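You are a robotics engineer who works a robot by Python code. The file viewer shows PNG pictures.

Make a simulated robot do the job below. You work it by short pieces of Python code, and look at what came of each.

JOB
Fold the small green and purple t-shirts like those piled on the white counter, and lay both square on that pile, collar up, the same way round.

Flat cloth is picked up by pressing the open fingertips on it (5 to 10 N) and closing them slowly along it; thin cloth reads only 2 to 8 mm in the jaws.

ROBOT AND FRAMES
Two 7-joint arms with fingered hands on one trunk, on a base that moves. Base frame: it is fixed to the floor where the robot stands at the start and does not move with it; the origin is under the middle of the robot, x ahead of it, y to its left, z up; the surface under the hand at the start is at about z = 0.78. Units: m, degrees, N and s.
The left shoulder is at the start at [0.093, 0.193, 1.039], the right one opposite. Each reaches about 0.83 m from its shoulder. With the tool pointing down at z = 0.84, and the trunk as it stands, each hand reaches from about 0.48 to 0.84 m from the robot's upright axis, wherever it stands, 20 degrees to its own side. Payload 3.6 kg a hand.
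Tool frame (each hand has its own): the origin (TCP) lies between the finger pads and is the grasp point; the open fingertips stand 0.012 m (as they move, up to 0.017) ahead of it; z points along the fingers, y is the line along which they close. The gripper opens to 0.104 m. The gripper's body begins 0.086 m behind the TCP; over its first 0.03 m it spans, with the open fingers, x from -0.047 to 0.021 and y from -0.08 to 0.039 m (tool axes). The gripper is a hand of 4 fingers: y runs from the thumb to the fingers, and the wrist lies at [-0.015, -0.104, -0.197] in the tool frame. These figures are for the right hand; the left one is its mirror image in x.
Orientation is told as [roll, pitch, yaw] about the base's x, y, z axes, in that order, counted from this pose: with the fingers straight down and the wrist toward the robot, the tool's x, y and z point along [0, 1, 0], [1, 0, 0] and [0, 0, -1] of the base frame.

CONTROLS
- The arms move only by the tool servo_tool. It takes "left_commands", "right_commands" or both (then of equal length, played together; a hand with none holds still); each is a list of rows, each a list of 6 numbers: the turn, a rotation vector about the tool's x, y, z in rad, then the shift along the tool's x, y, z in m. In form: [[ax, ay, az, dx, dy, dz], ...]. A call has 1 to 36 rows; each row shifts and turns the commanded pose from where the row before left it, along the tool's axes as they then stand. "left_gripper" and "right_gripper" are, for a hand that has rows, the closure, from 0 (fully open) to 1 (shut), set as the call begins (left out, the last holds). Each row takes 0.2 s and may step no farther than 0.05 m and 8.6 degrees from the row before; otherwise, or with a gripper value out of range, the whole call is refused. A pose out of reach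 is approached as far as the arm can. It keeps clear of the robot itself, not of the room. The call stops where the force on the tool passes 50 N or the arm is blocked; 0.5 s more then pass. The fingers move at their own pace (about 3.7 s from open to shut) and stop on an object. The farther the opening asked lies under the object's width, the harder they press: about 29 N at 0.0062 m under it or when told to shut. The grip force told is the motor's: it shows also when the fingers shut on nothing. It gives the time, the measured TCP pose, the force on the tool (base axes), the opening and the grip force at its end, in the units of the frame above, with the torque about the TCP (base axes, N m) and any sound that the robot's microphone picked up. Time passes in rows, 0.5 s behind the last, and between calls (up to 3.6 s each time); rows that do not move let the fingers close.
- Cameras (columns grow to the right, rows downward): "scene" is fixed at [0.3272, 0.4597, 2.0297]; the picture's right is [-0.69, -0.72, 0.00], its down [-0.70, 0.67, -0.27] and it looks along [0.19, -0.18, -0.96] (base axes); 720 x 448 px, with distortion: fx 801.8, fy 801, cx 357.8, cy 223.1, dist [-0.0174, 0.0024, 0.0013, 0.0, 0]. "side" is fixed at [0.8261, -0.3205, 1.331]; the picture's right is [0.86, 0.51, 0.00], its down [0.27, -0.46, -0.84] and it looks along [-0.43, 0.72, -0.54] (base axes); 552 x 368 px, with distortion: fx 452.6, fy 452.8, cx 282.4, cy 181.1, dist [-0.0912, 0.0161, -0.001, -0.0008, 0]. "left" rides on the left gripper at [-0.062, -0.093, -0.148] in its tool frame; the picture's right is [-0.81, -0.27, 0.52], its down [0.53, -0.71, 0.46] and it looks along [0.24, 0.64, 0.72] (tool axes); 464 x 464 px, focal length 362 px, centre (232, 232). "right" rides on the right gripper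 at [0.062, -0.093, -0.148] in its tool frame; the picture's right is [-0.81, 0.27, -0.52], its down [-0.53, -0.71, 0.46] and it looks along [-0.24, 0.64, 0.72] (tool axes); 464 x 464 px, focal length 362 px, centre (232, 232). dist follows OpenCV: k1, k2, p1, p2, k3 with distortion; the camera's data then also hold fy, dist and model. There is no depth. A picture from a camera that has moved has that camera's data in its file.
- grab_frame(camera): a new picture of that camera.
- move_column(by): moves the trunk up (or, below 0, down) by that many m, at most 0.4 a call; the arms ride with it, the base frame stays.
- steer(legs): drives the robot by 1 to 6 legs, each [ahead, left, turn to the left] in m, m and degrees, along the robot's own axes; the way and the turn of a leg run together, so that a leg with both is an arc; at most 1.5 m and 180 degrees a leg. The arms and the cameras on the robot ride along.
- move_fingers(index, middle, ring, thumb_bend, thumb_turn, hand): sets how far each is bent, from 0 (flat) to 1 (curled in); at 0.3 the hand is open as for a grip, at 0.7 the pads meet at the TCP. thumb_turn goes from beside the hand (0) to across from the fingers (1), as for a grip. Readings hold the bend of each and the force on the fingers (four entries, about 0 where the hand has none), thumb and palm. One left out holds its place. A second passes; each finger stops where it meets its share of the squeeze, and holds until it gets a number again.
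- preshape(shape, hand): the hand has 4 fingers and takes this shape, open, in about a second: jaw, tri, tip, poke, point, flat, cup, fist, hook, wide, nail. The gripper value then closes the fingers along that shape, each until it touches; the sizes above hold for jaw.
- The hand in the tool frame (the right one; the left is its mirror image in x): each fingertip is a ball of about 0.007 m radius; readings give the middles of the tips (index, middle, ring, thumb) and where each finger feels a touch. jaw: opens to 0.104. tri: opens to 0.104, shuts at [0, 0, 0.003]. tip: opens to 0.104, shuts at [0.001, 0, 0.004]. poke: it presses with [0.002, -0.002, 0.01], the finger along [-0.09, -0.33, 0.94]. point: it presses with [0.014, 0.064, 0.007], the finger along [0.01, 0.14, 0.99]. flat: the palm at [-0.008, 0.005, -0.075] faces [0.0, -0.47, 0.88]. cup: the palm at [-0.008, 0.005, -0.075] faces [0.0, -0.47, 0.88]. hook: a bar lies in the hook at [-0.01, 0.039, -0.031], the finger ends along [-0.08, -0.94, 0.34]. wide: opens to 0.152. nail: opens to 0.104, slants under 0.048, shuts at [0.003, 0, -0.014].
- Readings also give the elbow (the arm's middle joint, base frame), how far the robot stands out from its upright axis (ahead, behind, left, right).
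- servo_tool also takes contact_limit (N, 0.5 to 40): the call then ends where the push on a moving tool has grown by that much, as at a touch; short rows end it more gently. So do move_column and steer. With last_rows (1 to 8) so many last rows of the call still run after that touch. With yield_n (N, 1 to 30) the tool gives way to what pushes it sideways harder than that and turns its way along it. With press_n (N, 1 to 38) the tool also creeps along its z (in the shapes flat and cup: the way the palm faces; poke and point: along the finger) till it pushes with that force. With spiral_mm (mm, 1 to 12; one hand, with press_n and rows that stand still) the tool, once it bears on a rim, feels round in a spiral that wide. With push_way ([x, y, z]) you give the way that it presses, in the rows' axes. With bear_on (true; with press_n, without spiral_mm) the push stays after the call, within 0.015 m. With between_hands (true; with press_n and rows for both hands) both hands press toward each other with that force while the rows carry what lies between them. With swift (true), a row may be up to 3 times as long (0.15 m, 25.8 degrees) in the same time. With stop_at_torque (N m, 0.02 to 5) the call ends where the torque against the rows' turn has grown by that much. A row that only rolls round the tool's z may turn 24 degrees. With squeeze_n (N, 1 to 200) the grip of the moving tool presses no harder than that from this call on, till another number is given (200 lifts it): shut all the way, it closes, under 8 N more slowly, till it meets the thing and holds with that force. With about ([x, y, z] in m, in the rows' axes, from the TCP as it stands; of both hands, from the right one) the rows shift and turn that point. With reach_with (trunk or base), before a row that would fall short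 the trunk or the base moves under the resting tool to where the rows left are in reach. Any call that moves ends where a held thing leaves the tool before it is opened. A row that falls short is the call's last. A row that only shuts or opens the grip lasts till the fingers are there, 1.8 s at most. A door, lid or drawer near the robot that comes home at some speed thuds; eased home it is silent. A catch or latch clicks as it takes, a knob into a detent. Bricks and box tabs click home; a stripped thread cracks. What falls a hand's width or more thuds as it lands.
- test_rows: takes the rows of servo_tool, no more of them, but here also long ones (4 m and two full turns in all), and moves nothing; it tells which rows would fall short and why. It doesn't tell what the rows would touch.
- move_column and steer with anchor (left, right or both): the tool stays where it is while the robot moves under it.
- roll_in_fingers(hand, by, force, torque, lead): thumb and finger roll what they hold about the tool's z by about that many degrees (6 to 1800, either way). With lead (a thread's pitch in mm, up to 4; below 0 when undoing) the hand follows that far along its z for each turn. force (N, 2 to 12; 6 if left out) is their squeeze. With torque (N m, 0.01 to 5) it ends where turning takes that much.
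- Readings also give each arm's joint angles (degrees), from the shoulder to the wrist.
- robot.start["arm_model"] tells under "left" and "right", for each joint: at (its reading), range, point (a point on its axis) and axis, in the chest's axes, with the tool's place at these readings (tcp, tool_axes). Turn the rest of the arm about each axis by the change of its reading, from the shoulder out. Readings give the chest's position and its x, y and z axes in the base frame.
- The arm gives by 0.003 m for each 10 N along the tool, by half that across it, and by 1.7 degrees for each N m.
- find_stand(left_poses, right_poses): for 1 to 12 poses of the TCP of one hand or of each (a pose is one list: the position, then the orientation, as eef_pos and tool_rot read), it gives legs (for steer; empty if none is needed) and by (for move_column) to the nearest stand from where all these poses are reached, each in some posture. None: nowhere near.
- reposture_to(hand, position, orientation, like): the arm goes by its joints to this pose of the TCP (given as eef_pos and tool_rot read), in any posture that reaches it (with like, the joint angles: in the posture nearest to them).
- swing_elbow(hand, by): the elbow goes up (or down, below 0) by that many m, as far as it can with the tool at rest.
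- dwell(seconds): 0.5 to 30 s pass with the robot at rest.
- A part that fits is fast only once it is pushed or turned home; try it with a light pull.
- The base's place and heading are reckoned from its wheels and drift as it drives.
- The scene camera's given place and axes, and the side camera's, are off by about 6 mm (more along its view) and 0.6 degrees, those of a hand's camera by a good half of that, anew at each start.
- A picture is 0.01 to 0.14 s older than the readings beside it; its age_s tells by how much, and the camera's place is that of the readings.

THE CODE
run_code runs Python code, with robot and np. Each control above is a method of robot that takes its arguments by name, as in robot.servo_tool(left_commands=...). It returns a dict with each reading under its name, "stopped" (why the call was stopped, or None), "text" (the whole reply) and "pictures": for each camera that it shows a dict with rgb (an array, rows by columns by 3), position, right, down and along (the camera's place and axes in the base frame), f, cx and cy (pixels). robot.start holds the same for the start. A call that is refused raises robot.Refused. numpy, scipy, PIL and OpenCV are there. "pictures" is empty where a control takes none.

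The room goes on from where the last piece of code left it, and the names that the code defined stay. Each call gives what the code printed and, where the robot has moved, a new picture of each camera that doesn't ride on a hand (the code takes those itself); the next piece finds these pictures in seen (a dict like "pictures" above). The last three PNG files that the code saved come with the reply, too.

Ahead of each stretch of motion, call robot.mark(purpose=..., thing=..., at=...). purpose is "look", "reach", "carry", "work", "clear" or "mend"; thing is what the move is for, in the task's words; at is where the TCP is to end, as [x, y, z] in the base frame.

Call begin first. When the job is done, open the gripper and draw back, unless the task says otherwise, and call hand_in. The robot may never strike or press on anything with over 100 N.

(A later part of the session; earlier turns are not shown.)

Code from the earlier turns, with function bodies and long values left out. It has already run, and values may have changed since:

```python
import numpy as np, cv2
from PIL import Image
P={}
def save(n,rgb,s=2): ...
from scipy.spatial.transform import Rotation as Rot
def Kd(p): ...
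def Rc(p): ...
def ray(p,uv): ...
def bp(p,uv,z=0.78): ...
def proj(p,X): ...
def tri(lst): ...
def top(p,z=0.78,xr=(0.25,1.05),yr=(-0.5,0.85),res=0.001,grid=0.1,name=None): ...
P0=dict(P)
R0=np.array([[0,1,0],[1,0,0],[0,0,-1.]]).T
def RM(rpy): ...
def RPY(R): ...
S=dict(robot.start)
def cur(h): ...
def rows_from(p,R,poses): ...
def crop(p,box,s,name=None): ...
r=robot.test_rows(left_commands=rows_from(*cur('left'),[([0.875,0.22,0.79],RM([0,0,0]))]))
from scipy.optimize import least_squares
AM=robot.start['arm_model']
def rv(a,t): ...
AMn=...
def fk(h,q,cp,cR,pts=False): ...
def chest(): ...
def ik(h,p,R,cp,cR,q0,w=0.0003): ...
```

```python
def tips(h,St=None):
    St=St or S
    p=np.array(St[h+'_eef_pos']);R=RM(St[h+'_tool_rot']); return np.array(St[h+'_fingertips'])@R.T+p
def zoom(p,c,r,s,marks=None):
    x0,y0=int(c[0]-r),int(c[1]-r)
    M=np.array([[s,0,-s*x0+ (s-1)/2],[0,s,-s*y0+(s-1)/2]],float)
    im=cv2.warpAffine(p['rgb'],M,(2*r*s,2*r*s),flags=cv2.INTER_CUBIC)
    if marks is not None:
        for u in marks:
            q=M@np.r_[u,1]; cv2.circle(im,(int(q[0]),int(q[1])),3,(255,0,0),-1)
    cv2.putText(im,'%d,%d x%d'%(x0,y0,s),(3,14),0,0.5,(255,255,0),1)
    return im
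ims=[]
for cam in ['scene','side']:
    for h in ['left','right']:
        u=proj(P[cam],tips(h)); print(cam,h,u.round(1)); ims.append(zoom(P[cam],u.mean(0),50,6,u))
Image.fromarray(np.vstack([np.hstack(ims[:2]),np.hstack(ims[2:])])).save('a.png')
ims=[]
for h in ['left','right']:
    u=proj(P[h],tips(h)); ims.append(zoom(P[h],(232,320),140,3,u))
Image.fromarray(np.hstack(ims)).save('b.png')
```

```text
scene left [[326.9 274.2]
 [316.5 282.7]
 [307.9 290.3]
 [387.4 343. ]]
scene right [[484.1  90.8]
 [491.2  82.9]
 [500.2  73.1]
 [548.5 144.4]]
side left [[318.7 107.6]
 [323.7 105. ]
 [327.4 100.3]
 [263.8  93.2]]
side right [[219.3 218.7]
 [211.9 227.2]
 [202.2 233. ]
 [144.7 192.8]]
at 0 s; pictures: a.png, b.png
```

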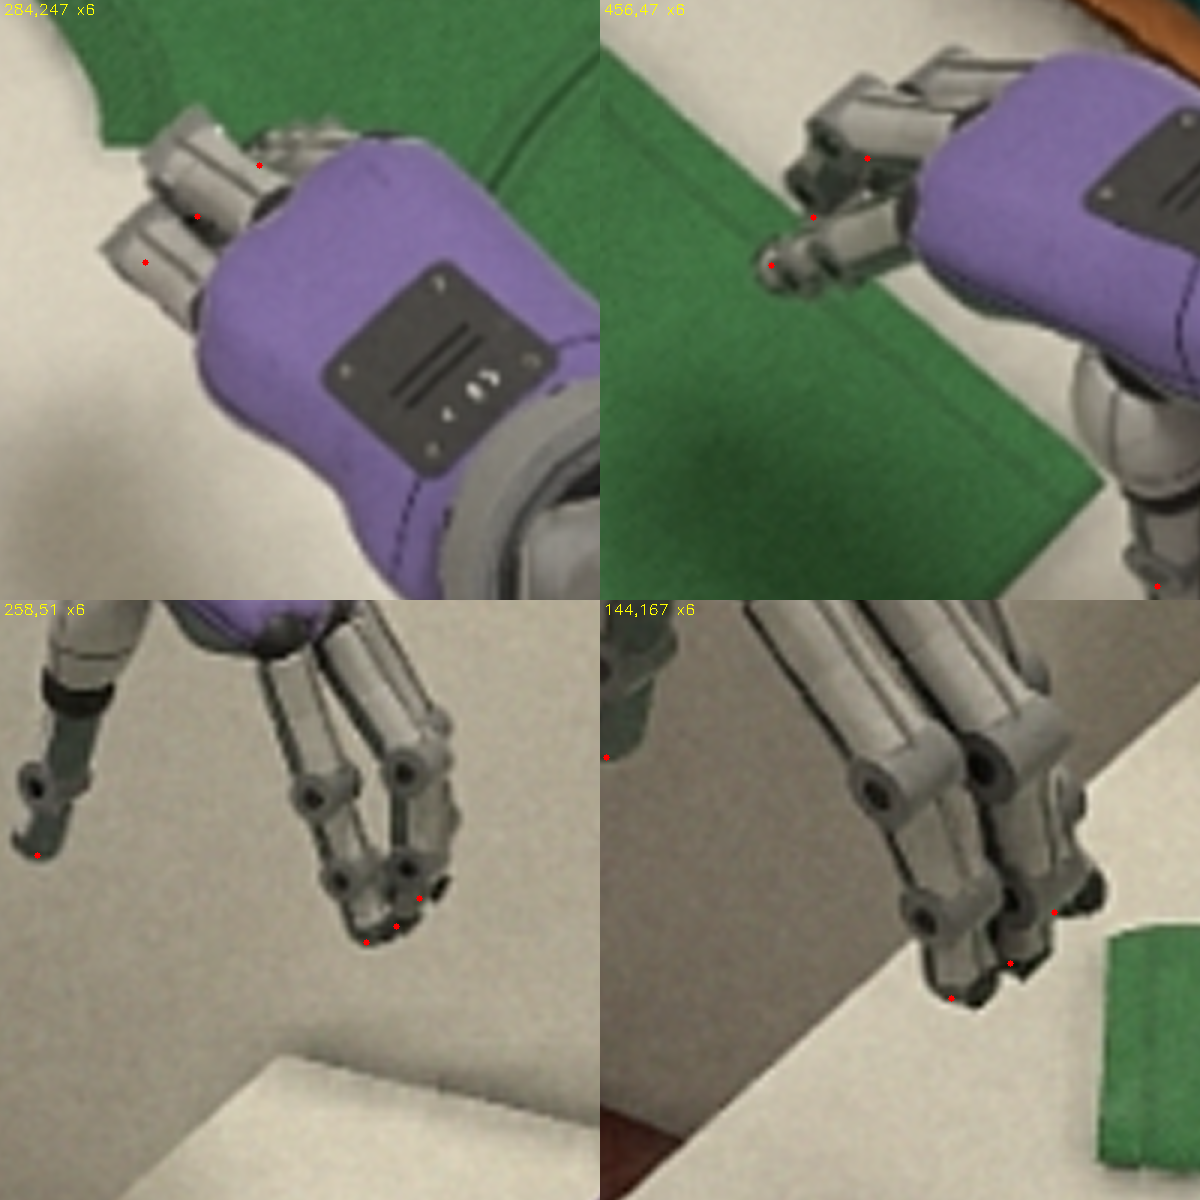

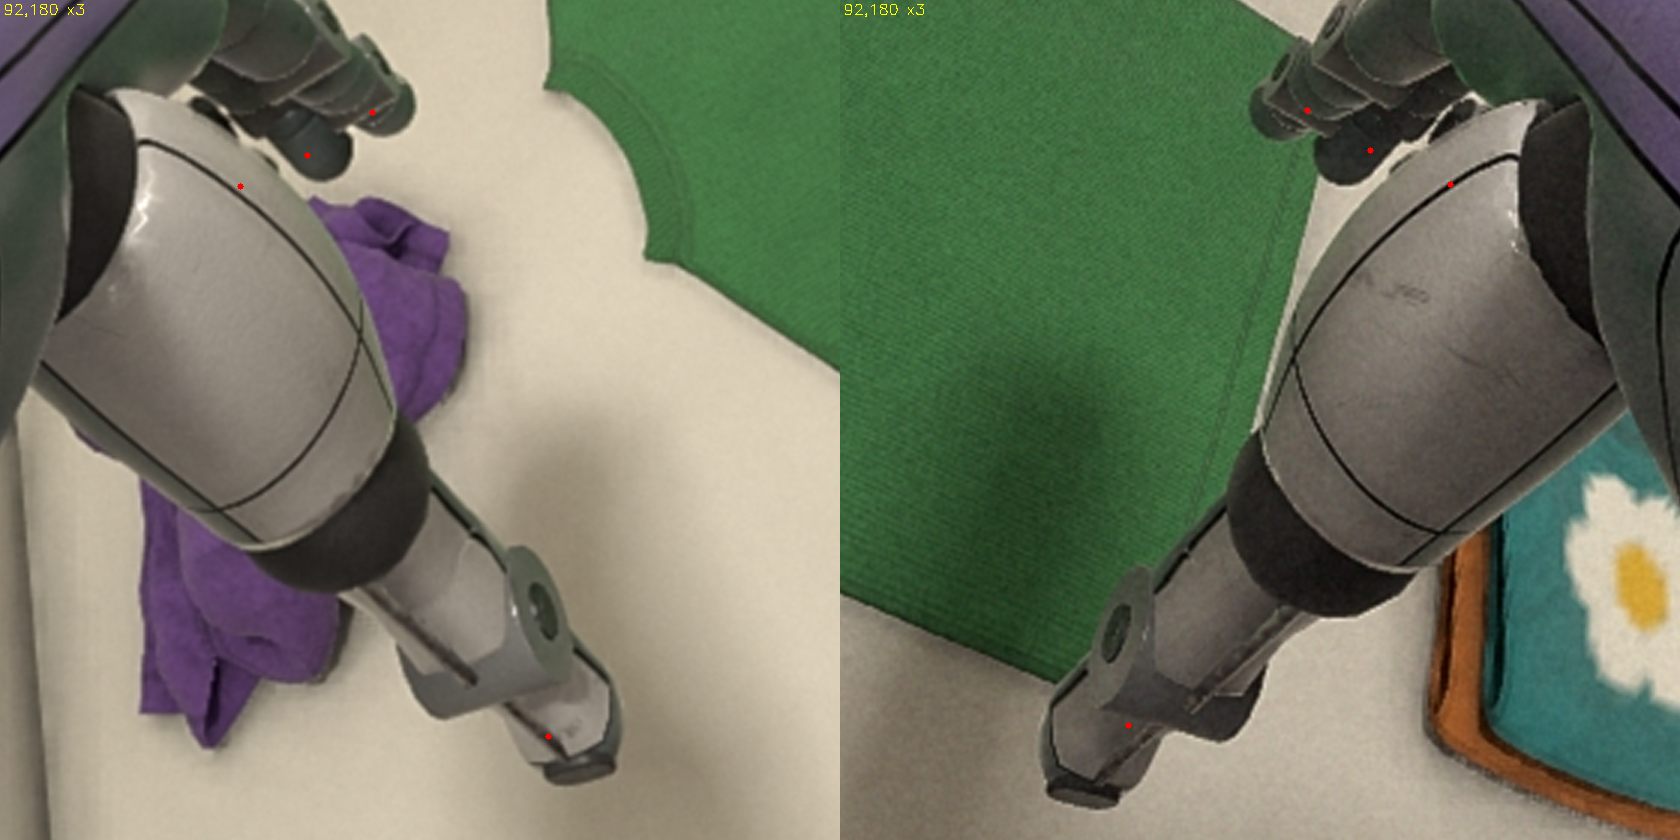

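```python
from scipy.spatial import cKDTree
def gmask(rgb):
    a=cv2.GaussianBlur(rgb,(0,0),0.7).astype(float); return ((a[...,1]-a[...,0])/(a.sum(2)+1)>0.07)&((a[...,1]-a[...,2])/(a.sum(2)+1)>0.06)
def pmask(rgb):
    a=cv2.GaussianBlur(rgb,(0,0),0.7).astype(float); return ((a[...,2]-a[...,1])/(a.sum(2)+1)>0.04)
def outline(p,maskf=gmask):
    m=maskf(p['rgb']).astype(np.uint8); cs,_=cv2.findContours(m,cv2.RETR_EXTERNAL,cv2.CHAIN_APPROX_NONE); c=max(cs,key=cv2.contourArea)[:,0].astype(float)
    t=np.roll(c,-3,0)-np.roll(c,3,0); n=np.c_[-t[:,1],t[:,0]]; n/=np.linalg.norm(n,axis=1)[:,None]+1e-9
    H,W=m.shape; o=(c+5*n).round().astype(int); ok=(o[:,0]>2)&(o[:,0]<W-3)&(o[:,1]>2)&(o[:,1]<H-3); o=o[ok];c=c[ok];n=n[ok]
    v=p['rgb'][o[:,1],o[:,0]].astype(float); k=(v[:,0]>115)&(v[:,0]-v[:,2]>10); return c[k]+0.3*n[k]
def corr(p,d):
    q=dict(p); R=Rc(p); r=Rot.from_rotvec(d[3:]).as_matrix(); Rn=r@R
    q['right'],q['down'],q['along']=Rn; q['position']=np.array(p['position'])+d[:3]@R; return q
cams=['scene','side','left','right']; OL={c:outline(P0[c]) for c in cams}
obs=[('scene','right',0,(456+772/6-100,47+268/6)),('side','left',3,(258+40/6,51+240/6)),('side','left',0,(258+372/6,51+322/6)),('side','right',2,(144+358/6,167+380/6)),('scene','right',3,(456+557/6,47+595/6))]
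def res(x):
    C={c:corr(P0[c],x[6*i:6*i+6]) for i,c in enumerate(cams)}; z=x[24]
    ref=bp(C['scene'],OL['scene'],z)[:,:2]; T=cKDTree(ref); out=[]
    tg=np.roll(ref,-3,0)-np.roll(ref,3,0); nn=np.c_[-tg[:,1],tg[:,0]]; nn/=np.linalg.norm(nn,axis=1)[:,None]
    for c in cams[1:]:
        X=bp(C[c],OL[c][::8],z)[:,:2]; d,i=T.query(X); e=((X-ref[i])*nn[i]).sum(1); out.append(e/0.003)
    for c,h,k,uv in obs: out.append((proj(C[c],tips(h,robot.start)[k])[0]-uv)/1.5)
    for i,c in enumerate(cams):
        s=1 if i<2 else 0.55; out.append(x[6*i:6*i+3]/(np.array([.004,.004,.006])*s)); out.append(x[6*i+3:6*i+6]/(np.radians(.4)*s))
    out.append([(z-0.784)/0.004]); return np.concatenate(out)
s=least_squares(res,np.r_[np.zeros(24),0.784],x_scale=0.003,loss='soft_l1',diff_step=None)
print(s.x[:24].reshape(4,6).round(4),s.x[24],np.median(np.abs(s.fun)))
CAL={c:s.x[6*i:6*i+6] for i,c in enumerate(cams)}
def G(c): return corr(robot.grab_frame(camera=c)['pictures'][c],CAL[c])
P={c:corr(P0[c],CAL[c]) for c in cams}
ts=[top(P[c],z=0.784,xr=(0.3,0.95),yr=(-0.5,0.45),grid=0.05) for c in cams]
Image.fromarray(ts[0]).save('t1.png');Image.fromarray(np.mean(ts,0).astype(np.uint8)).save('t2.png')
```

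```text
[[ 0.0003 -0.0005  0.0009  0.0007  0.0017  0.0032]
 [-0.0013 -0.0024 -0.0037  0.0099  0.0014 -0.0027]
 [ 0.0012 -0.0012  0.0023  0.0022  0.0005  0.0003]
 [ 0.0056 -0.0004 -0.0043 -0.0007 -0.0048 -0.0005]] 0.783434763231163 0.3112660272033631
at 0 s; pictures: t1.png, t2.png
```

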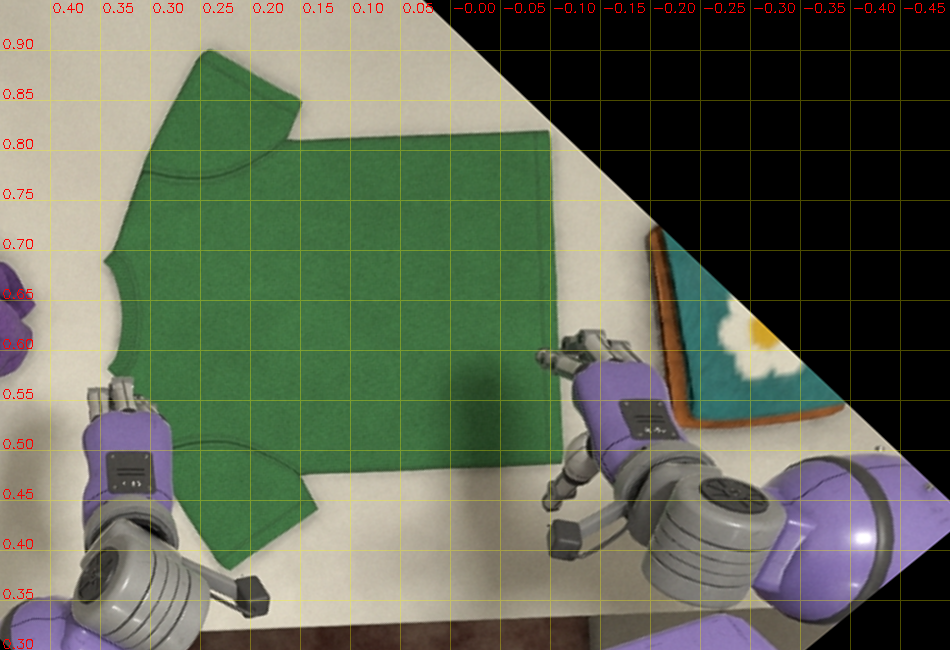

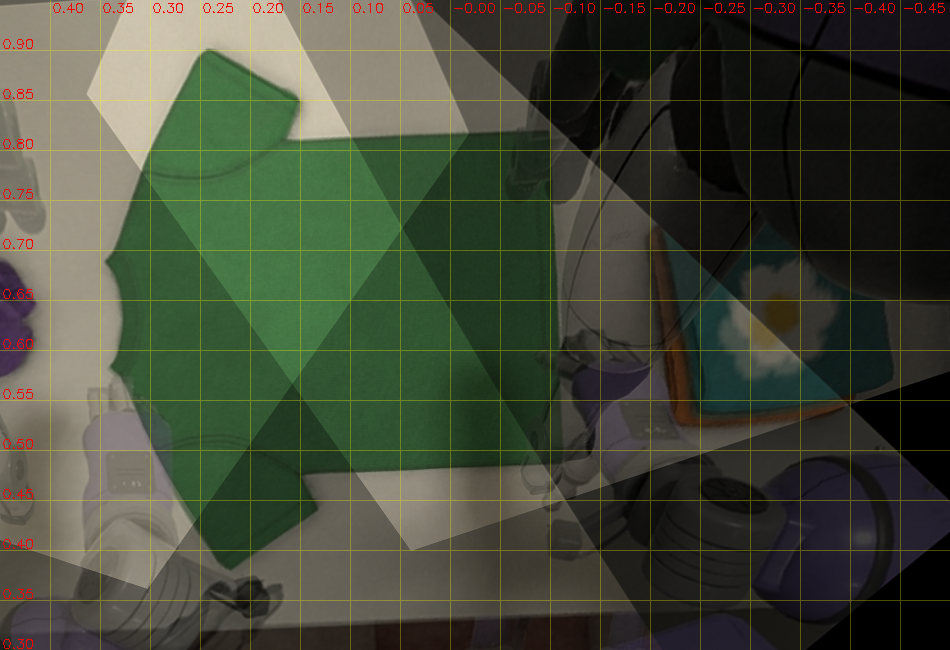

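```python
def upd(r,show=True):
    for k,v in r.items():
        if k not in('pictures',): S[k]=v
    if show: rep(r)
    return r
def rep(r=None):
    r=r or S
    print('t',r.get('clock'),'stopped',r.get('stopped'),'base',r.get('robot x, y, heading'),'out',r.get('stands out'),'chest',r.get('chest position'))
    for h in ['left','right']:
        if h+'_eef_pos' in r: print(' ',h,r[h+'_eef_pos'],r[h+'_tool_rot'],'F',r[h+'_contact_force'],'op',r[h+'_opening'],'gf',r[h+'_grasp_force'],'ff',r[h+'_finger forces'],'elb',r[h+'_elbow'],'q',r[h+'_joint angles'])
    for k in r:
        if 'short' in k or 'sound' in k or 'heard' in k: print('  !!',k,r[k])
robot.mark(purpose='reach',thing='green t-shirt',at=[0.45,0.3,1.02])
r=upd(robot.move_column(by=0.1,anchor='both')); print(r['text'])
r=upd(robot.steer(legs=[[0,0.075,0]],anchor='both')); print(r['text'])
```

```text
t 2.2 stopped None base [0.0032, -0.0002, -0.0] out [0.56, 0.27, 0.57, 0.36] chest [0.0591, 0.0, 1.1446]
  left [0.4494, 0.3473, 1.0159] [0.1, 0.0, 0.1] F [-0.1, -0.1, 0.2] op 0.104 gf 0.1 ff [0.0, 0.0, 0.0, 0.0, 0.0, 0.0] elb [0.103, 0.505, 1.144] q [80.8, 90.4, -34.1, 125.6, 77.7, -72.9, 37.3]
  right [0.4892, 0.0003, 1.0097] [0.0, 0.0, 0.1] F [0.4, 0.0, -0.2] op 0.1036 gf 0.1 ff [0.0, 0.0, 0.0, 0.0, 0.0, 0.1] elb [0.36, -0.303, 1.209] q [135.6, 26.0, -91.9, 117.1, -112.8, 88.8, -88.4]
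clock: 2.2
left_eef_pos: [0.4494, 0.3473, 1.0159]
left_tool_rot: [0.1, 0.0, 0.1]
left_contact_force: [-0.1, -0.1, 0.2]
left_moment: [0.02, 0.01, 0.0]
left_opening: 0.104
left_grasp_force: 0.1
left_shape: jaw
left_bend: [0.3, 0.3, 0.3, 0.3, 0.97]
left_finger forces: [0.0, 0.0, 0.0, 0.0, 0.0, 0.0]
left_fingertips: [[-0.0058, 0.0583, 0.003], [0.0114, 0.0596, 0.004], [0.0264, 0.0595, 0.0005], [0.0001, -0.0591, 0.0018]]
left_joint angles: [80.8, 90.4, -34.1, 125.6, 77.7, -72.9, 37.3]
left_elbow: [0.103, 0.505, 1.144]
right_eef_pos: [0.4892, 0.0003, 1.0097]
right_tool_rot: [0.0, 0.0, 0.1]
right_contact_force: [0.4, 0.0, -0.2]
right_moment: [0.01, 0.03, 0.01]
right_opening: 0.1036
right_grasp_force: 0.1
right_shape: jaw
right_bend: [0.3, 0.3, 0.3, 0.3, 0.97]
right_finger forces: [0.0, 0.0, 0.0, 0.0, 0.0, 0.1]
right_fingertips: [[0.0056, 0.0575, 0.0029], [-0.0106, 0.0591, 0.0038], [-0.0286, 0.0598, -0.0004], [0.0, -0.0582, 0.0029]]
right_joint angles: [135.6, 26.0, -91.9, 117.1, -112.8, 88.8, -88.4]
right_elbow: [0.36, -0.303, 1.209]
trunk travel left (down, up): [-0.367, 0.169]
robot x, y, heading: [0.0032, -0.0002, -0.0]
stands out: [0.56, 0.27, 0.57, 0.36]
chest position: [0.0591, 0.0, 1.1446]
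chest axes: [[0.8611, 0.0, -0.5085], [0.0, 1.0, 0.0], [0.5085, 0.0, 0.8611]]
t 4.2 stopped None base [0.0009, 0.0708, 0.4] out [0.56, 0.27, 0.56, 0.43] chest [0.0595, 0.0766, 1.1445]
  left [0.4493, 0.3497, 1.0164] [0.0, -0.1, 0.2] F [-0.2, 0.0, 0.0] op 0.104 gf 0.1 ff [0.0, 0.1, 0.1, 0.0, 0.0, 0.1] elb [0.171, 0.565, 1.098] q [86.0, 74.5, -33.6, 132.7, 69.4, -89.7, 49.7]
  right [0.4895, 0.0017, 1.0101] [0.0, -0.1, 0.1] F [0.0, 0.4, 0.0] op 0.1036 gf 0.1 ff [0.0, 0.1, 0.0, 0.1, 0.0, 0.1] elb [0.325, -0.297, 1.198] q [135.3, 40.6, -91.6, 124.3, -113.1, 86.3, -95.4]
clock: 4.2
left_eef_pos: [0.4493, 0.3497, 1.0164]
left_tool_rot: [0.0, -0.1, 0.2]
left_contact_force: [-0.2, 0.0, 0.0]
left_moment: [0.01, -0.01, 0.01]
left_opening: 0.104
left_grasp_force: 0.1
left_shape: jaw
left_bend: [0.3, 0.3, 0.3, 0.3, 0.97]
left_finger forces: [0.0, 0.1, 0.1, 0.0, 0.0, 0.1]
left_fingertips: [[-0.0058, 0.0583, 0.003], [0.0114, 0.0596, 0.004], [0.0264, 0.0595, 0.0005], [0.0001, -0.0591, 0.0018]]
left_joint angles: [86.0, 74.5, -33.6, 132.7, 69.4, -89.7, 49.7]
left_elbow: [0.171, 0.565, 1.098]
right_eef_pos: [0.4895, 0.0017, 1.0101]
right_tool_rot: [0.0, -0.1, 0.1]
right_contact_force: [0.0, 0.4, 0.0]
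right_moment: [-0.05, 0.0, -0.02]
right_opening: 0.1036
right_grasp_force: 0.1
right_shape: jaw
right_bend: [0.3, 0.3, 0.3, 0.3, 0.97]
right_finger forces: [0.0, 0.1, 0.0, 0.1, 0.0, 0.1]
right_fingertips: [[0.0056, 0.0575, 0.0029], [-0.0106, 0.0591, 0.0038], [-0.0286, 0.0598, -0.0004], [0.0, -0.0582, 0.0029]]
right_joint angles: [135.3, 40.6, -91.6, 124.3, -113.1, 86.3, -95.4]
right_elbow: [0.325, -0.297, 1.198]
trunk travel left (down, up): [-0.368, 0.169]
robot x, y, heading: [0.0009, 0.0708, 0.4]
stands out: [0.56, 0.27, 0.56, 0.43]
chest position: [0.0595, 0.0766, 1.1445]
chest axes: [[0.8611, 0.0006, -0.5085], [-0.0009, 1.0, -0.0005], [0.5085, 0.0009, 0.8611]]
at 4 s; pictures: scene, side
```

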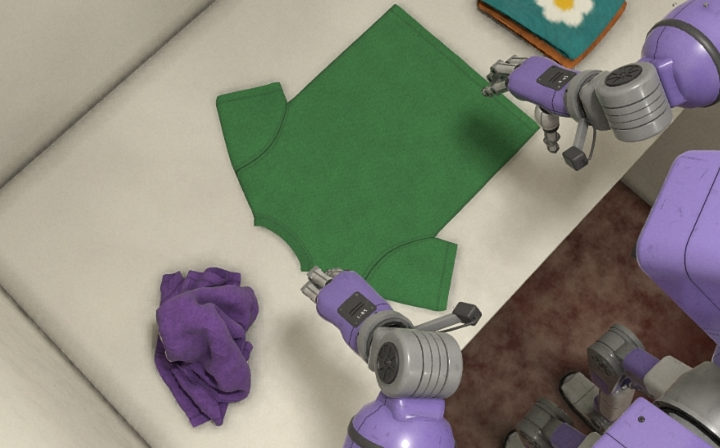

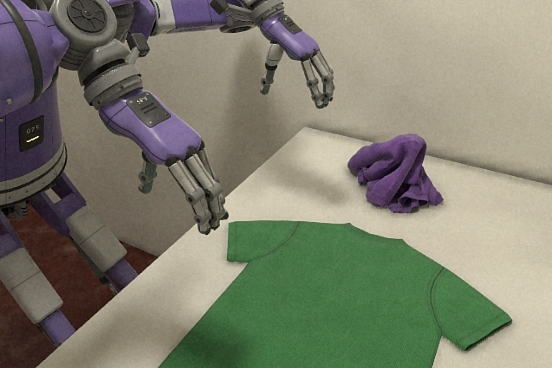

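```python
from scipy.interpolate import CubicSpline, PchipInterpolator
print(tri([(P['scene'],(565,1.5)),(P['right'],(359,375))]))
a=top(P['right'],z=0.812,xr=(0.48,0.8),yr=(-0.48,-0.15),res=0.0005,grid=0.05);b=top(P['scene'],z=0.812,xr=(0.48,0.8),yr=(-0.48,-0.15),res=0.0005,grid=0.05)
Image.fromarray(np.hstack([a,b])).save('a.png')
def path(h,wps,n,ts=None,ease=True,start=None):
    # wps: list of (pos,rpy); smooth path from the present pose, n rows
    p,R=start or cur(h); pts=np.array([p]+[np.array(w[0],float) for w in wps]); Rs=[R]+[RM(w[1]) if np.ndim(w[1])==1 else w[1] for w in wps]
    if ts is None:
        d=[max(np.linalg.norm(pts[i+1]-pts[i]),0.3*np.linalg.norm(Rot.from_matrix(Rs[i].T@Rs[i+1]).as_rotvec()),1e-4) for i in range(len(wps))]; ts=np.r_[0,np.cumsum(d)]
    else: ts=np.r_[0,ts]
    ts=ts/ts[-1]; u=np.arange(1,n+1)/n
    if ease: u=0.5*u+0.5*(3*u**2-2*u**3)
    from scipy.spatial.transform import Slerp
    X=PchipInterpolator(ts,pts)(u); Q=Slerp(ts,Rot.from_matrix(np.array(Rs)))(np.clip(u,0,1)).as_matrix()
    return list(zip(X,Q))
def mk(h,poses):
    rows=rows_from(*cur(h),poses); a=np.array(rows)
    assert np.linalg.norm(a[:,3:],axis=1).max()<0.0499 and np.degrees(np.linalg.norm(a[:,:3],axis=1)).max()<8.55,(h,np.linalg.norm(a[:,3:],axis=1).max(),np.degrees(np.linalg.norm(a[:,:3],axis=1)).max())
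    return rows
def go(L=None,R=None,n=10,gl=None,gr=None,test=False,ts=None,ease=True,tail=0,show=True,**kw):
    a={}
    if L is not None: a['left_commands']=mk('left',path('left',L,n,ts,ease))+[[0.]*6]*tail
    if R is not None: a['right_commands']=mk('right',path('right',R,n,ts,ease))+[[0.]*6]*tail
    t=robot.test_rows(**a)
    bad=[k for k in t if 'short' in k]
    if test: print(t['text']); return t
    if bad and not kw.pop('force',False): print('NOT MOVED',t['text']); return None
    kw.pop('force',None)
    if gl is not None: a['left_gripper']=gl
    if gr is not None: a['right_gripper']=gr
    return upd(robot.servo_tool(**a,**kw),show)
go(L=[([0.42,0.24,0.90],[0,0,0]),([0.408,0.215,0.79],[0,0,0])],R=[([0.505,-0.075,0.9],[0,0,2]),([0.512,-0.088,0.79],[0,0,2])],n=10,test=True)
```

```text
(array([ 0.60788783, -0.28708949,  0.82913208]), [array([-1.1,  0.1]), array([0.9, 1.3])])
every row is in reach
left fingertips at the last pose, as now bent (base frame): [[0.466, 0.209, 0.787], [0.467, 0.226, 0.786], [0.468, 0.242, 0.79], [0.349, 0.215, 0.788]]
right fingertips at the last pose, as now bent (base frame): [[0.57, -0.08, 0.787], [0.571, -0.097, 0.786], [0.572, -0.114, 0.79], [0.453, -0.09, 0.788]]
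at 4 s; pictures: scene, side, a.png
```

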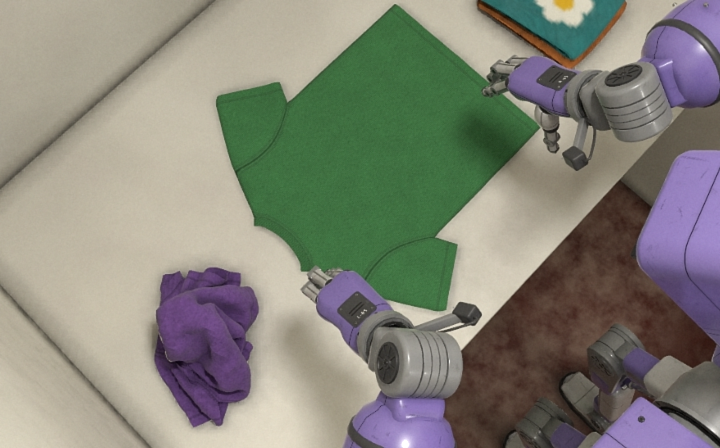

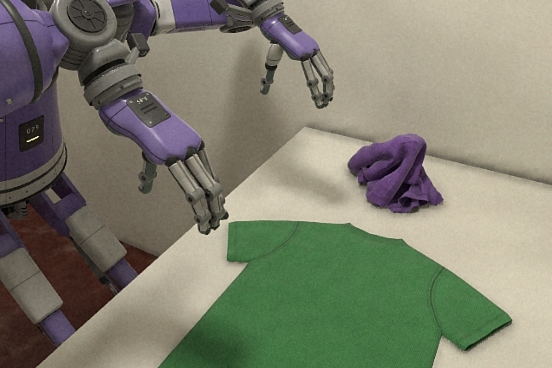

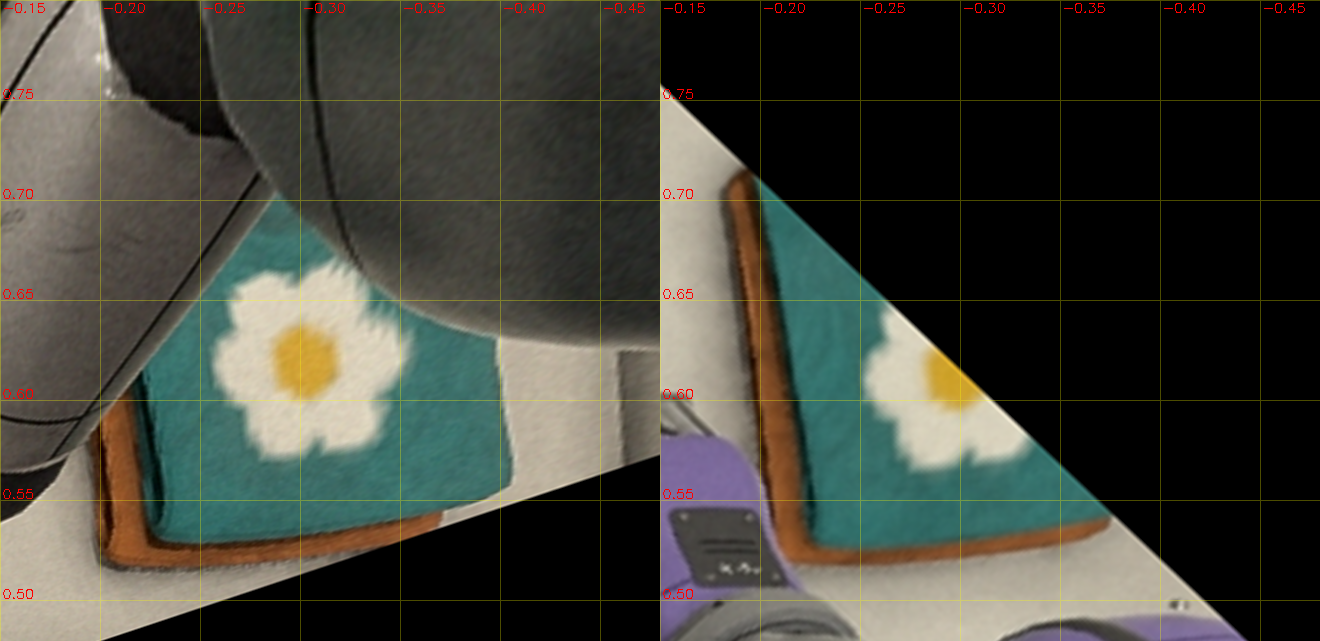

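```python
robot.mark(purpose='reach',thing='green t-shirt',at=[0.410,0.213,0.81])
r=go(L=[([0.42,0.24,0.90],[0,0,0]),([0.412,0.213,0.808],[0,0,0])],R=[([0.505,-0.075,0.9],[0,0,-2]),([0.514,-0.086,0.808],[0,0,-2])],n=11,gl=0.66,gr=0.66)
print(S['left_fingertips'],S['right_fingertips']); print(tips('left').round(3),tips('right').round(3))
def hands(name='h.png',s=1.5):
    for c in cams: P[c]=G(c)
    save(name,np.hstack([P['left']['rgb'],P['right']['rgb']]),s)
hands()
ts=[top(P[c],z=0.784,xr=(0.3,0.7),yr=(-0.25,0.4),grid=0.05) for c in ['left','right']]
Image.fromarray(np.hstack(ts)).save('t1.png')
```

```text
t 6.8 stopped None base [0.0009, 0.0706, 0.4] out [0.58, 0.27, 0.49, 0.49] chest [0.0595, 0.0759, 1.1451]
  left [0.4115, 0.2127, 0.8078] [0.0, -0.1, 0.2] F [-0.2, 0.1, 0.3] op 0.0353 gf 0.1 ff [0.1, 0.0, 0.0, 0.0, 0.0, 0.0] elb [0.21, 0.498, 0.969] q [65.8, 51.8, -62.2, 138.6, 19.7, -89.8, 72.1]
  right [0.5139, -0.087, 0.8077] [0.0, 0.2, -2.1] F [-0.1, -0.1, 0.4] op 0.0343 gf 0.0 ff [0.0, 0.0, 0.0, 0.1, 0.0, 0.0] elb [0.288, -0.345, 1.095] q [111.8, 52.0, -105.2, 118.5, -144.3, 65.8, -94.4]
[[-0.0055, 0.0237, 0.0042], [0.0112, 0.0256, 0.0029], [0.0268, 0.0246, -0.0003], [-0.0007, -0.025, 0.0035]] [[0.006, 0.0251, 0.005], [-0.0109, 0.0254, 0.0037], [-0.0275, 0.0256, -0.0002], [0.0007, -0.0257, 0.0032]]
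[[0.435 0.207 0.804]
 [0.437 0.224 0.805]
 [0.436 0.24  0.808]
 [0.387 0.212 0.804]] [[ 0.539 -0.082  0.803]
 [ 0.539 -0.099  0.804]
 [ 0.538 -0.115  0.808]
 [ 0.488 -0.085  0.805]]
at 7 s; pictures: scene, side, h.png, t1.png
```

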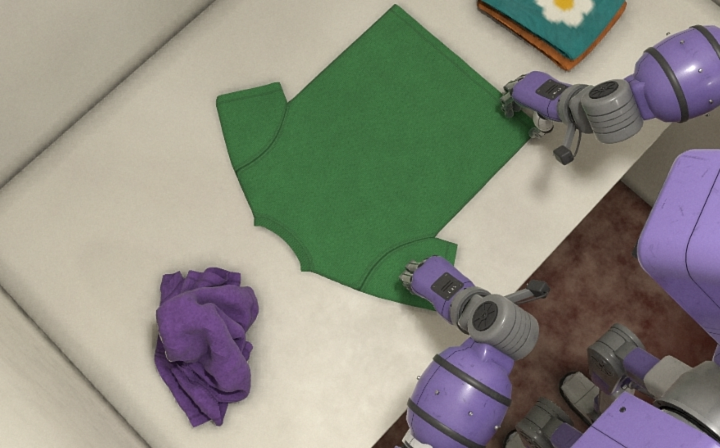

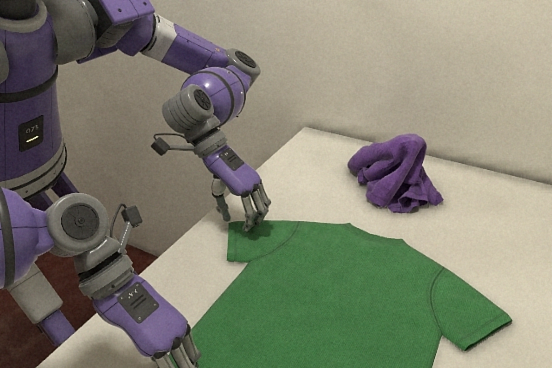

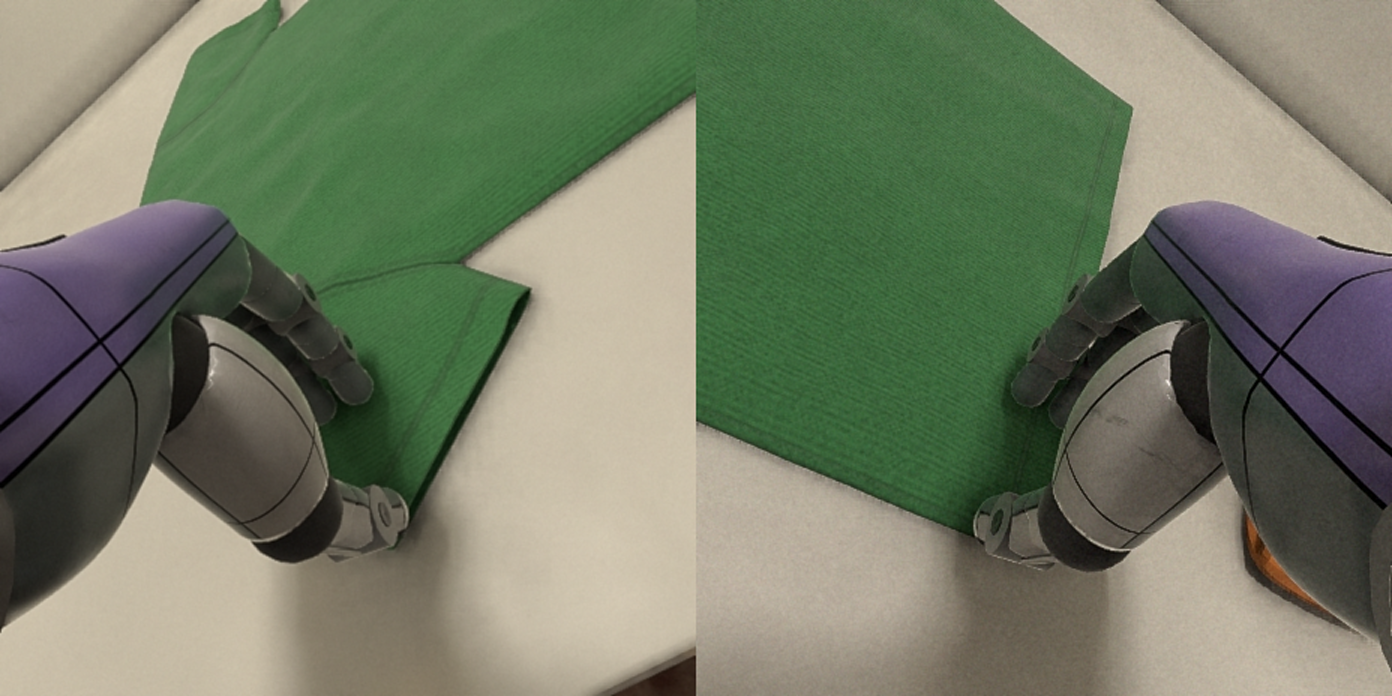

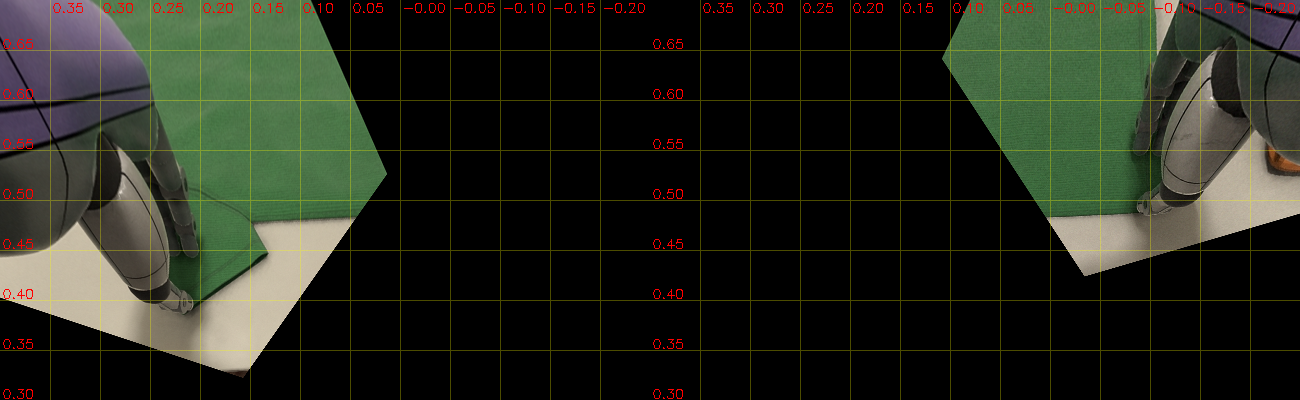

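```python
Z=[0.]*6
robot.mark(purpose='reach',thing='green t-shirt',at=[0.412,0.213,0.79])
rows=[[0,0,0,0,0,0.005]]*2+[Z]*5
r=upd(robot.servo_tool(left_commands=rows,right_commands=rows,press_n=7)); print(r['text'])
```

```text
t 8.7 stopped None base [0.0008, 0.0706, 0.4] out [0.58, 0.27, 0.49, 0.49] chest [0.0584, 0.0759, 1.1452]
  left [0.4127, 0.2127, 0.7938] [0.0, -0.6, 0.2] F [-1.0, 1.2, 8.4] op 0.0333 gf 0.1 ff [0.0, 0.0, 0.1, 0.0, 0.1, 0.0] elb [0.205, 0.497, 0.964] q [64.0, 51.7, -63.0, 136.9, 16.9, -87.4, 72.2]
  right [0.5149, -0.0862, 0.7928] [0.0, -0.5, -2.1] F [-0.4, -0.9, 7.5] op 0.0343 gf 0.0 ff [0.0, 0.0, 0.1, 0.0, 0.0, 0.1] elb [0.289, -0.342, 1.086] q [109.6, 51.2, -105.6, 117.0, -147.4, 64.8, -93.1]
clock: 8.7
left_eef_pos: [0.4127, 0.2127, 0.7938]
left_tool_rot: [0.0, -0.6, 0.2]
left_contact_force: [-1.0, 1.2, 8.4]
left_mean force: [-0.72, 0.78, 7.26]
left_moment: [0.02, -0.06, 0.01]
left_opening: 0.0333
left_grasp_force: 0.1
left_shape: jaw
left_bend: [0.57, 0.57, 0.56, 0.58, 1.0]
left_finger forces: [0.0, 0.0, 0.1, 0.0, 0.1, 0.0]
left_fingertips: [[-0.0055, 0.0237, 0.0042], [0.012, 0.0238, 0.0041], [0.0268, 0.0246, -0.0003], [-0.0007, -0.025, 0.0035]]
left_joint angles: [64.0, 51.7, -63.0, 136.9, 16.9, -87.4, 72.2]
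left_elbow: [0.205, 0.497, 0.964]
right_eef_pos: [0.5149, -0.0862, 0.7928]
right_tool_rot: [0.0, -0.5, -2.1]
right_contact_force: [-0.4, -0.9, 7.5]
right_mean force: [0.09, -0.52, 6.86]
right_moment: [-0.07, -0.17, -0.05]
right_opening: 0.0343
right_grasp_force: 0.0
right_shape: jaw
right_bend: [0.57, 0.57, 0.56, 0.57, 1.0]
right_finger forces: [0.0, 0.0, 0.1, 0.0, 0.0, 0.1]
right_fingertips: [[0.0058, 0.0242, 0.0035], [-0.011, 0.0239, 0.0031], [-0.0275, 0.0256, -0.0002], [0.0007, -0.0257, 0.0032]]
right_joint angles: [109.6, 51.2, -105.6, 117.0, -147.4, 64.8, -93.1]
right_elbow: [0.289, -0.342, 1.086]
left joints allow a turn about the tool's z of: [250.0, -30.0]
right joints allow a turn about the tool's z of: [300.0, -40.0]
trunk travel left (down, up): [-0.368, 0.169]
robot x, y, heading: [0.0008, 0.0706, 0.4]
stands out: [0.58, 0.27, 0.49, 0.49]
chest position: [0.0584, 0.0759, 1.1452]
chest axes: [[0.8619, 0.0008, -0.5071], [-0.0009, 1.0, 0.0], [0.5071, 0.0005, 0.8619]]
at 9 s; pictures: scene, side
```

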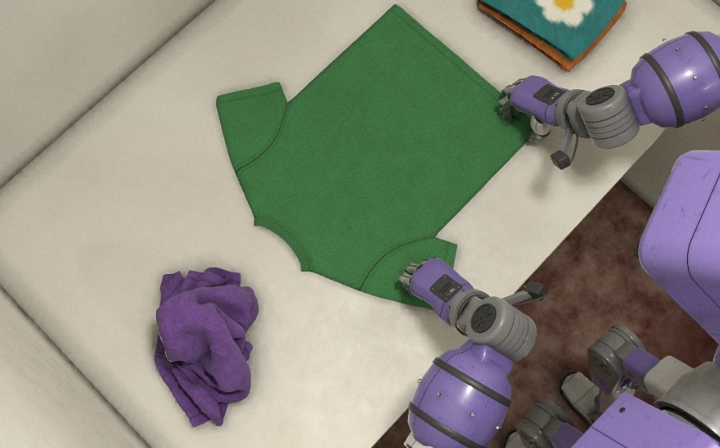

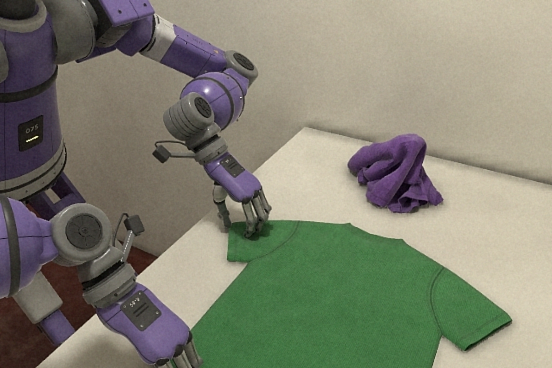

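```python
robot.mark(purpose='work',thing='green t-shirt',at=[0.422,0.213,0.793])
rows=[[0,0,0,0,0.0025,0]]*4+[Z]*5
r=upd(robot.servo_tool(left_commands=rows,right_commands=rows,press_n=7,left_gripper=1,right_gripper=1)); print(S['left_fingertips'],S['right_fingertips'])
hands()
```

```text
t 11.0 stopped None base [0.0008, 0.0706, 0.4] out [0.57, 0.27, 0.49, 0.48] chest [0.0584, 0.0761, 1.1451]
  left [0.422, 0.2132, 0.7943] [0.0, -0.4, 0.2] F [0.0, 1.1, 6.3] op 0.0 gf 29.1 ff [0.0, 0.1, 0.1, 0.0, 0.0, 0.0] elb [0.209, 0.495, 0.964] q [64.8, 51.1, -62.4, 135.2, 18.2, -86.8, 71.2]
  right [0.5245, -0.086, 0.7941] [0.0, -0.2, -2.1] F [-1.0, 0.6, 7.0] op 0.0 gf 29.4 ff [0.0, 0.0, 0.1, 0.1, 0.0, 0.0] elb [0.293, -0.339, 1.087] q [110.0, 50.4, -105.2, 114.9, -145.8, 63.9, -94.6]
[[-0.0073, 0.0057, 0.0049], [0.0112, 0.0031, 0.0037], [0.0268, 0.0002, 0.0014], [0.0007, -0.007, 0.004]] [[0.0074, 0.0028, 0.0042], [-0.0101, 0.0052, 0.0055], [-0.0271, 0.0005, 0.0008], [-0.0019, -0.0047, 0.0045]]
at 11 s; pictures: scene, side, h.png
```

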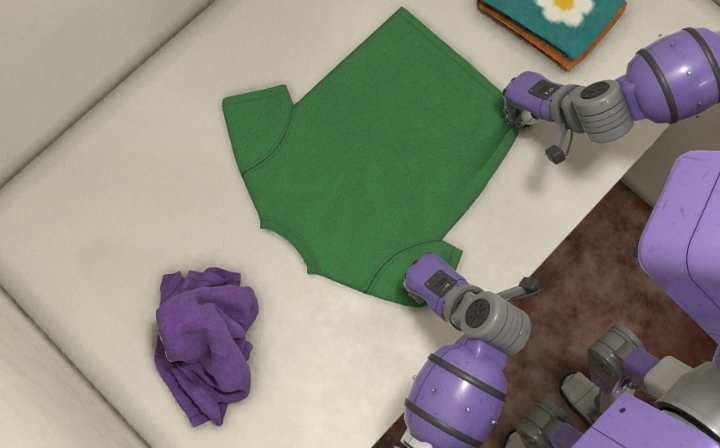

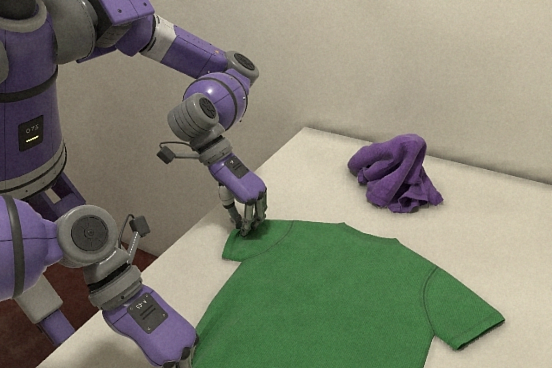

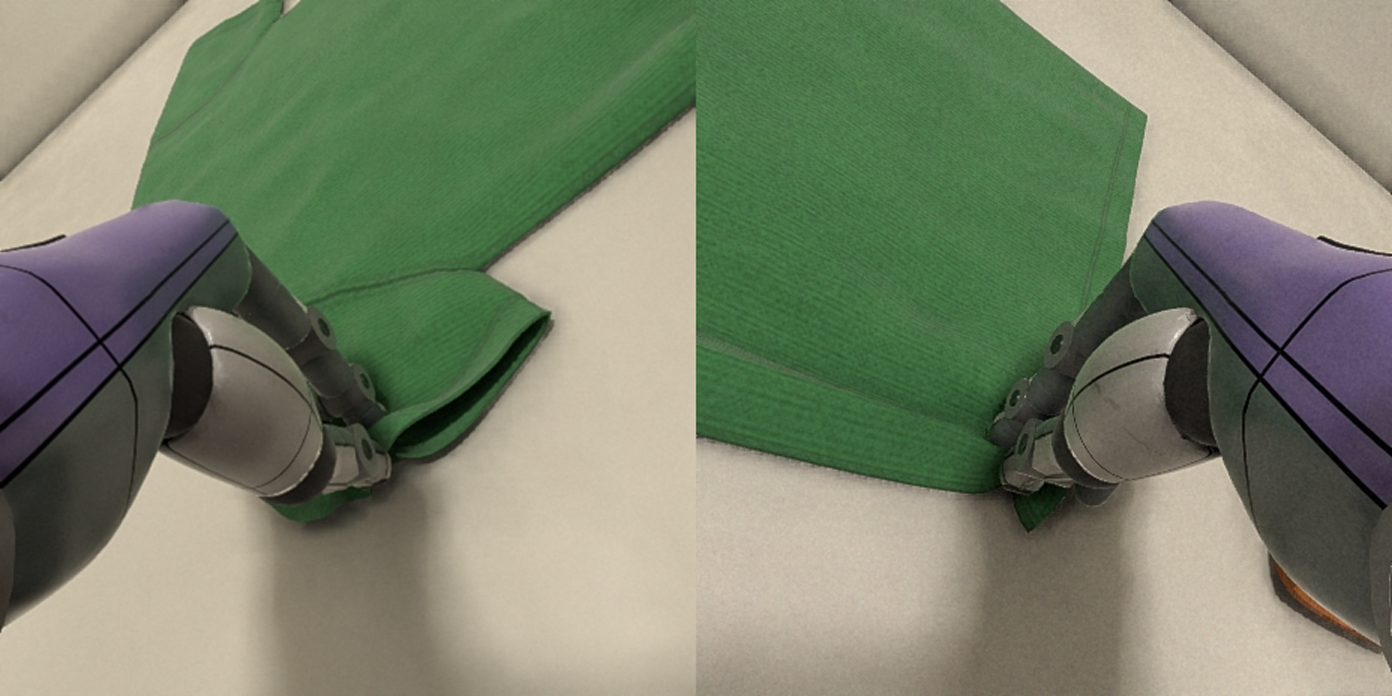

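```python
robot.mark(purpose='work',thing='green t-shirt',at=[0.45,0.214,0.845])
r=go(L=[([0.428,0.213,0.815],[0,0,0]),([0.452,0.214,0.848],[0,0,0])],R=[([0.525,-0.086,0.806],[0,0,-2]),([0.531,-0.086,0.82],[0,0,-2])],n=5)
hands()
top(P['scene'],z=0.784,xr=(0.3,0.95),yr=(-0.25,0.45),grid=0.05,name='t1.png')
```

```text
t 12.7 stopped None base [0.0009, 0.0706, 0.4] out [0.58, 0.27, 0.48, 0.48] chest [0.0596, 0.0759, 1.1451]
  left [0.4522, 0.213, 0.8453] [-0.1, 0.4, -0.3] F [-0.1, -0.1, 0.0] op 0.0 gf 29.1 ff [0.0, 0.1, 0.0, 0.0, 0.1, 0.0] elb [0.237, 0.488, 0.98] q [72.4, 49.0, -56.6, 133.7, 29.5, -91.8, 66.4]
  right [0.5303, -0.0866, 0.8161] [0.0, 0.2, -2.1] F [-0.2, 0.2, -0.1] op 0.0 gf 29.1 ff [0.0, 0.0, 0.1, 0.0, 0.1, 0.0] elb [0.293, -0.341, 1.098] q [112.6, 50.9, -103.8, 115.5, -141.6, 65.2, -97.1]
at 13 s; pictures: scene, side, h.png, t1.png
```

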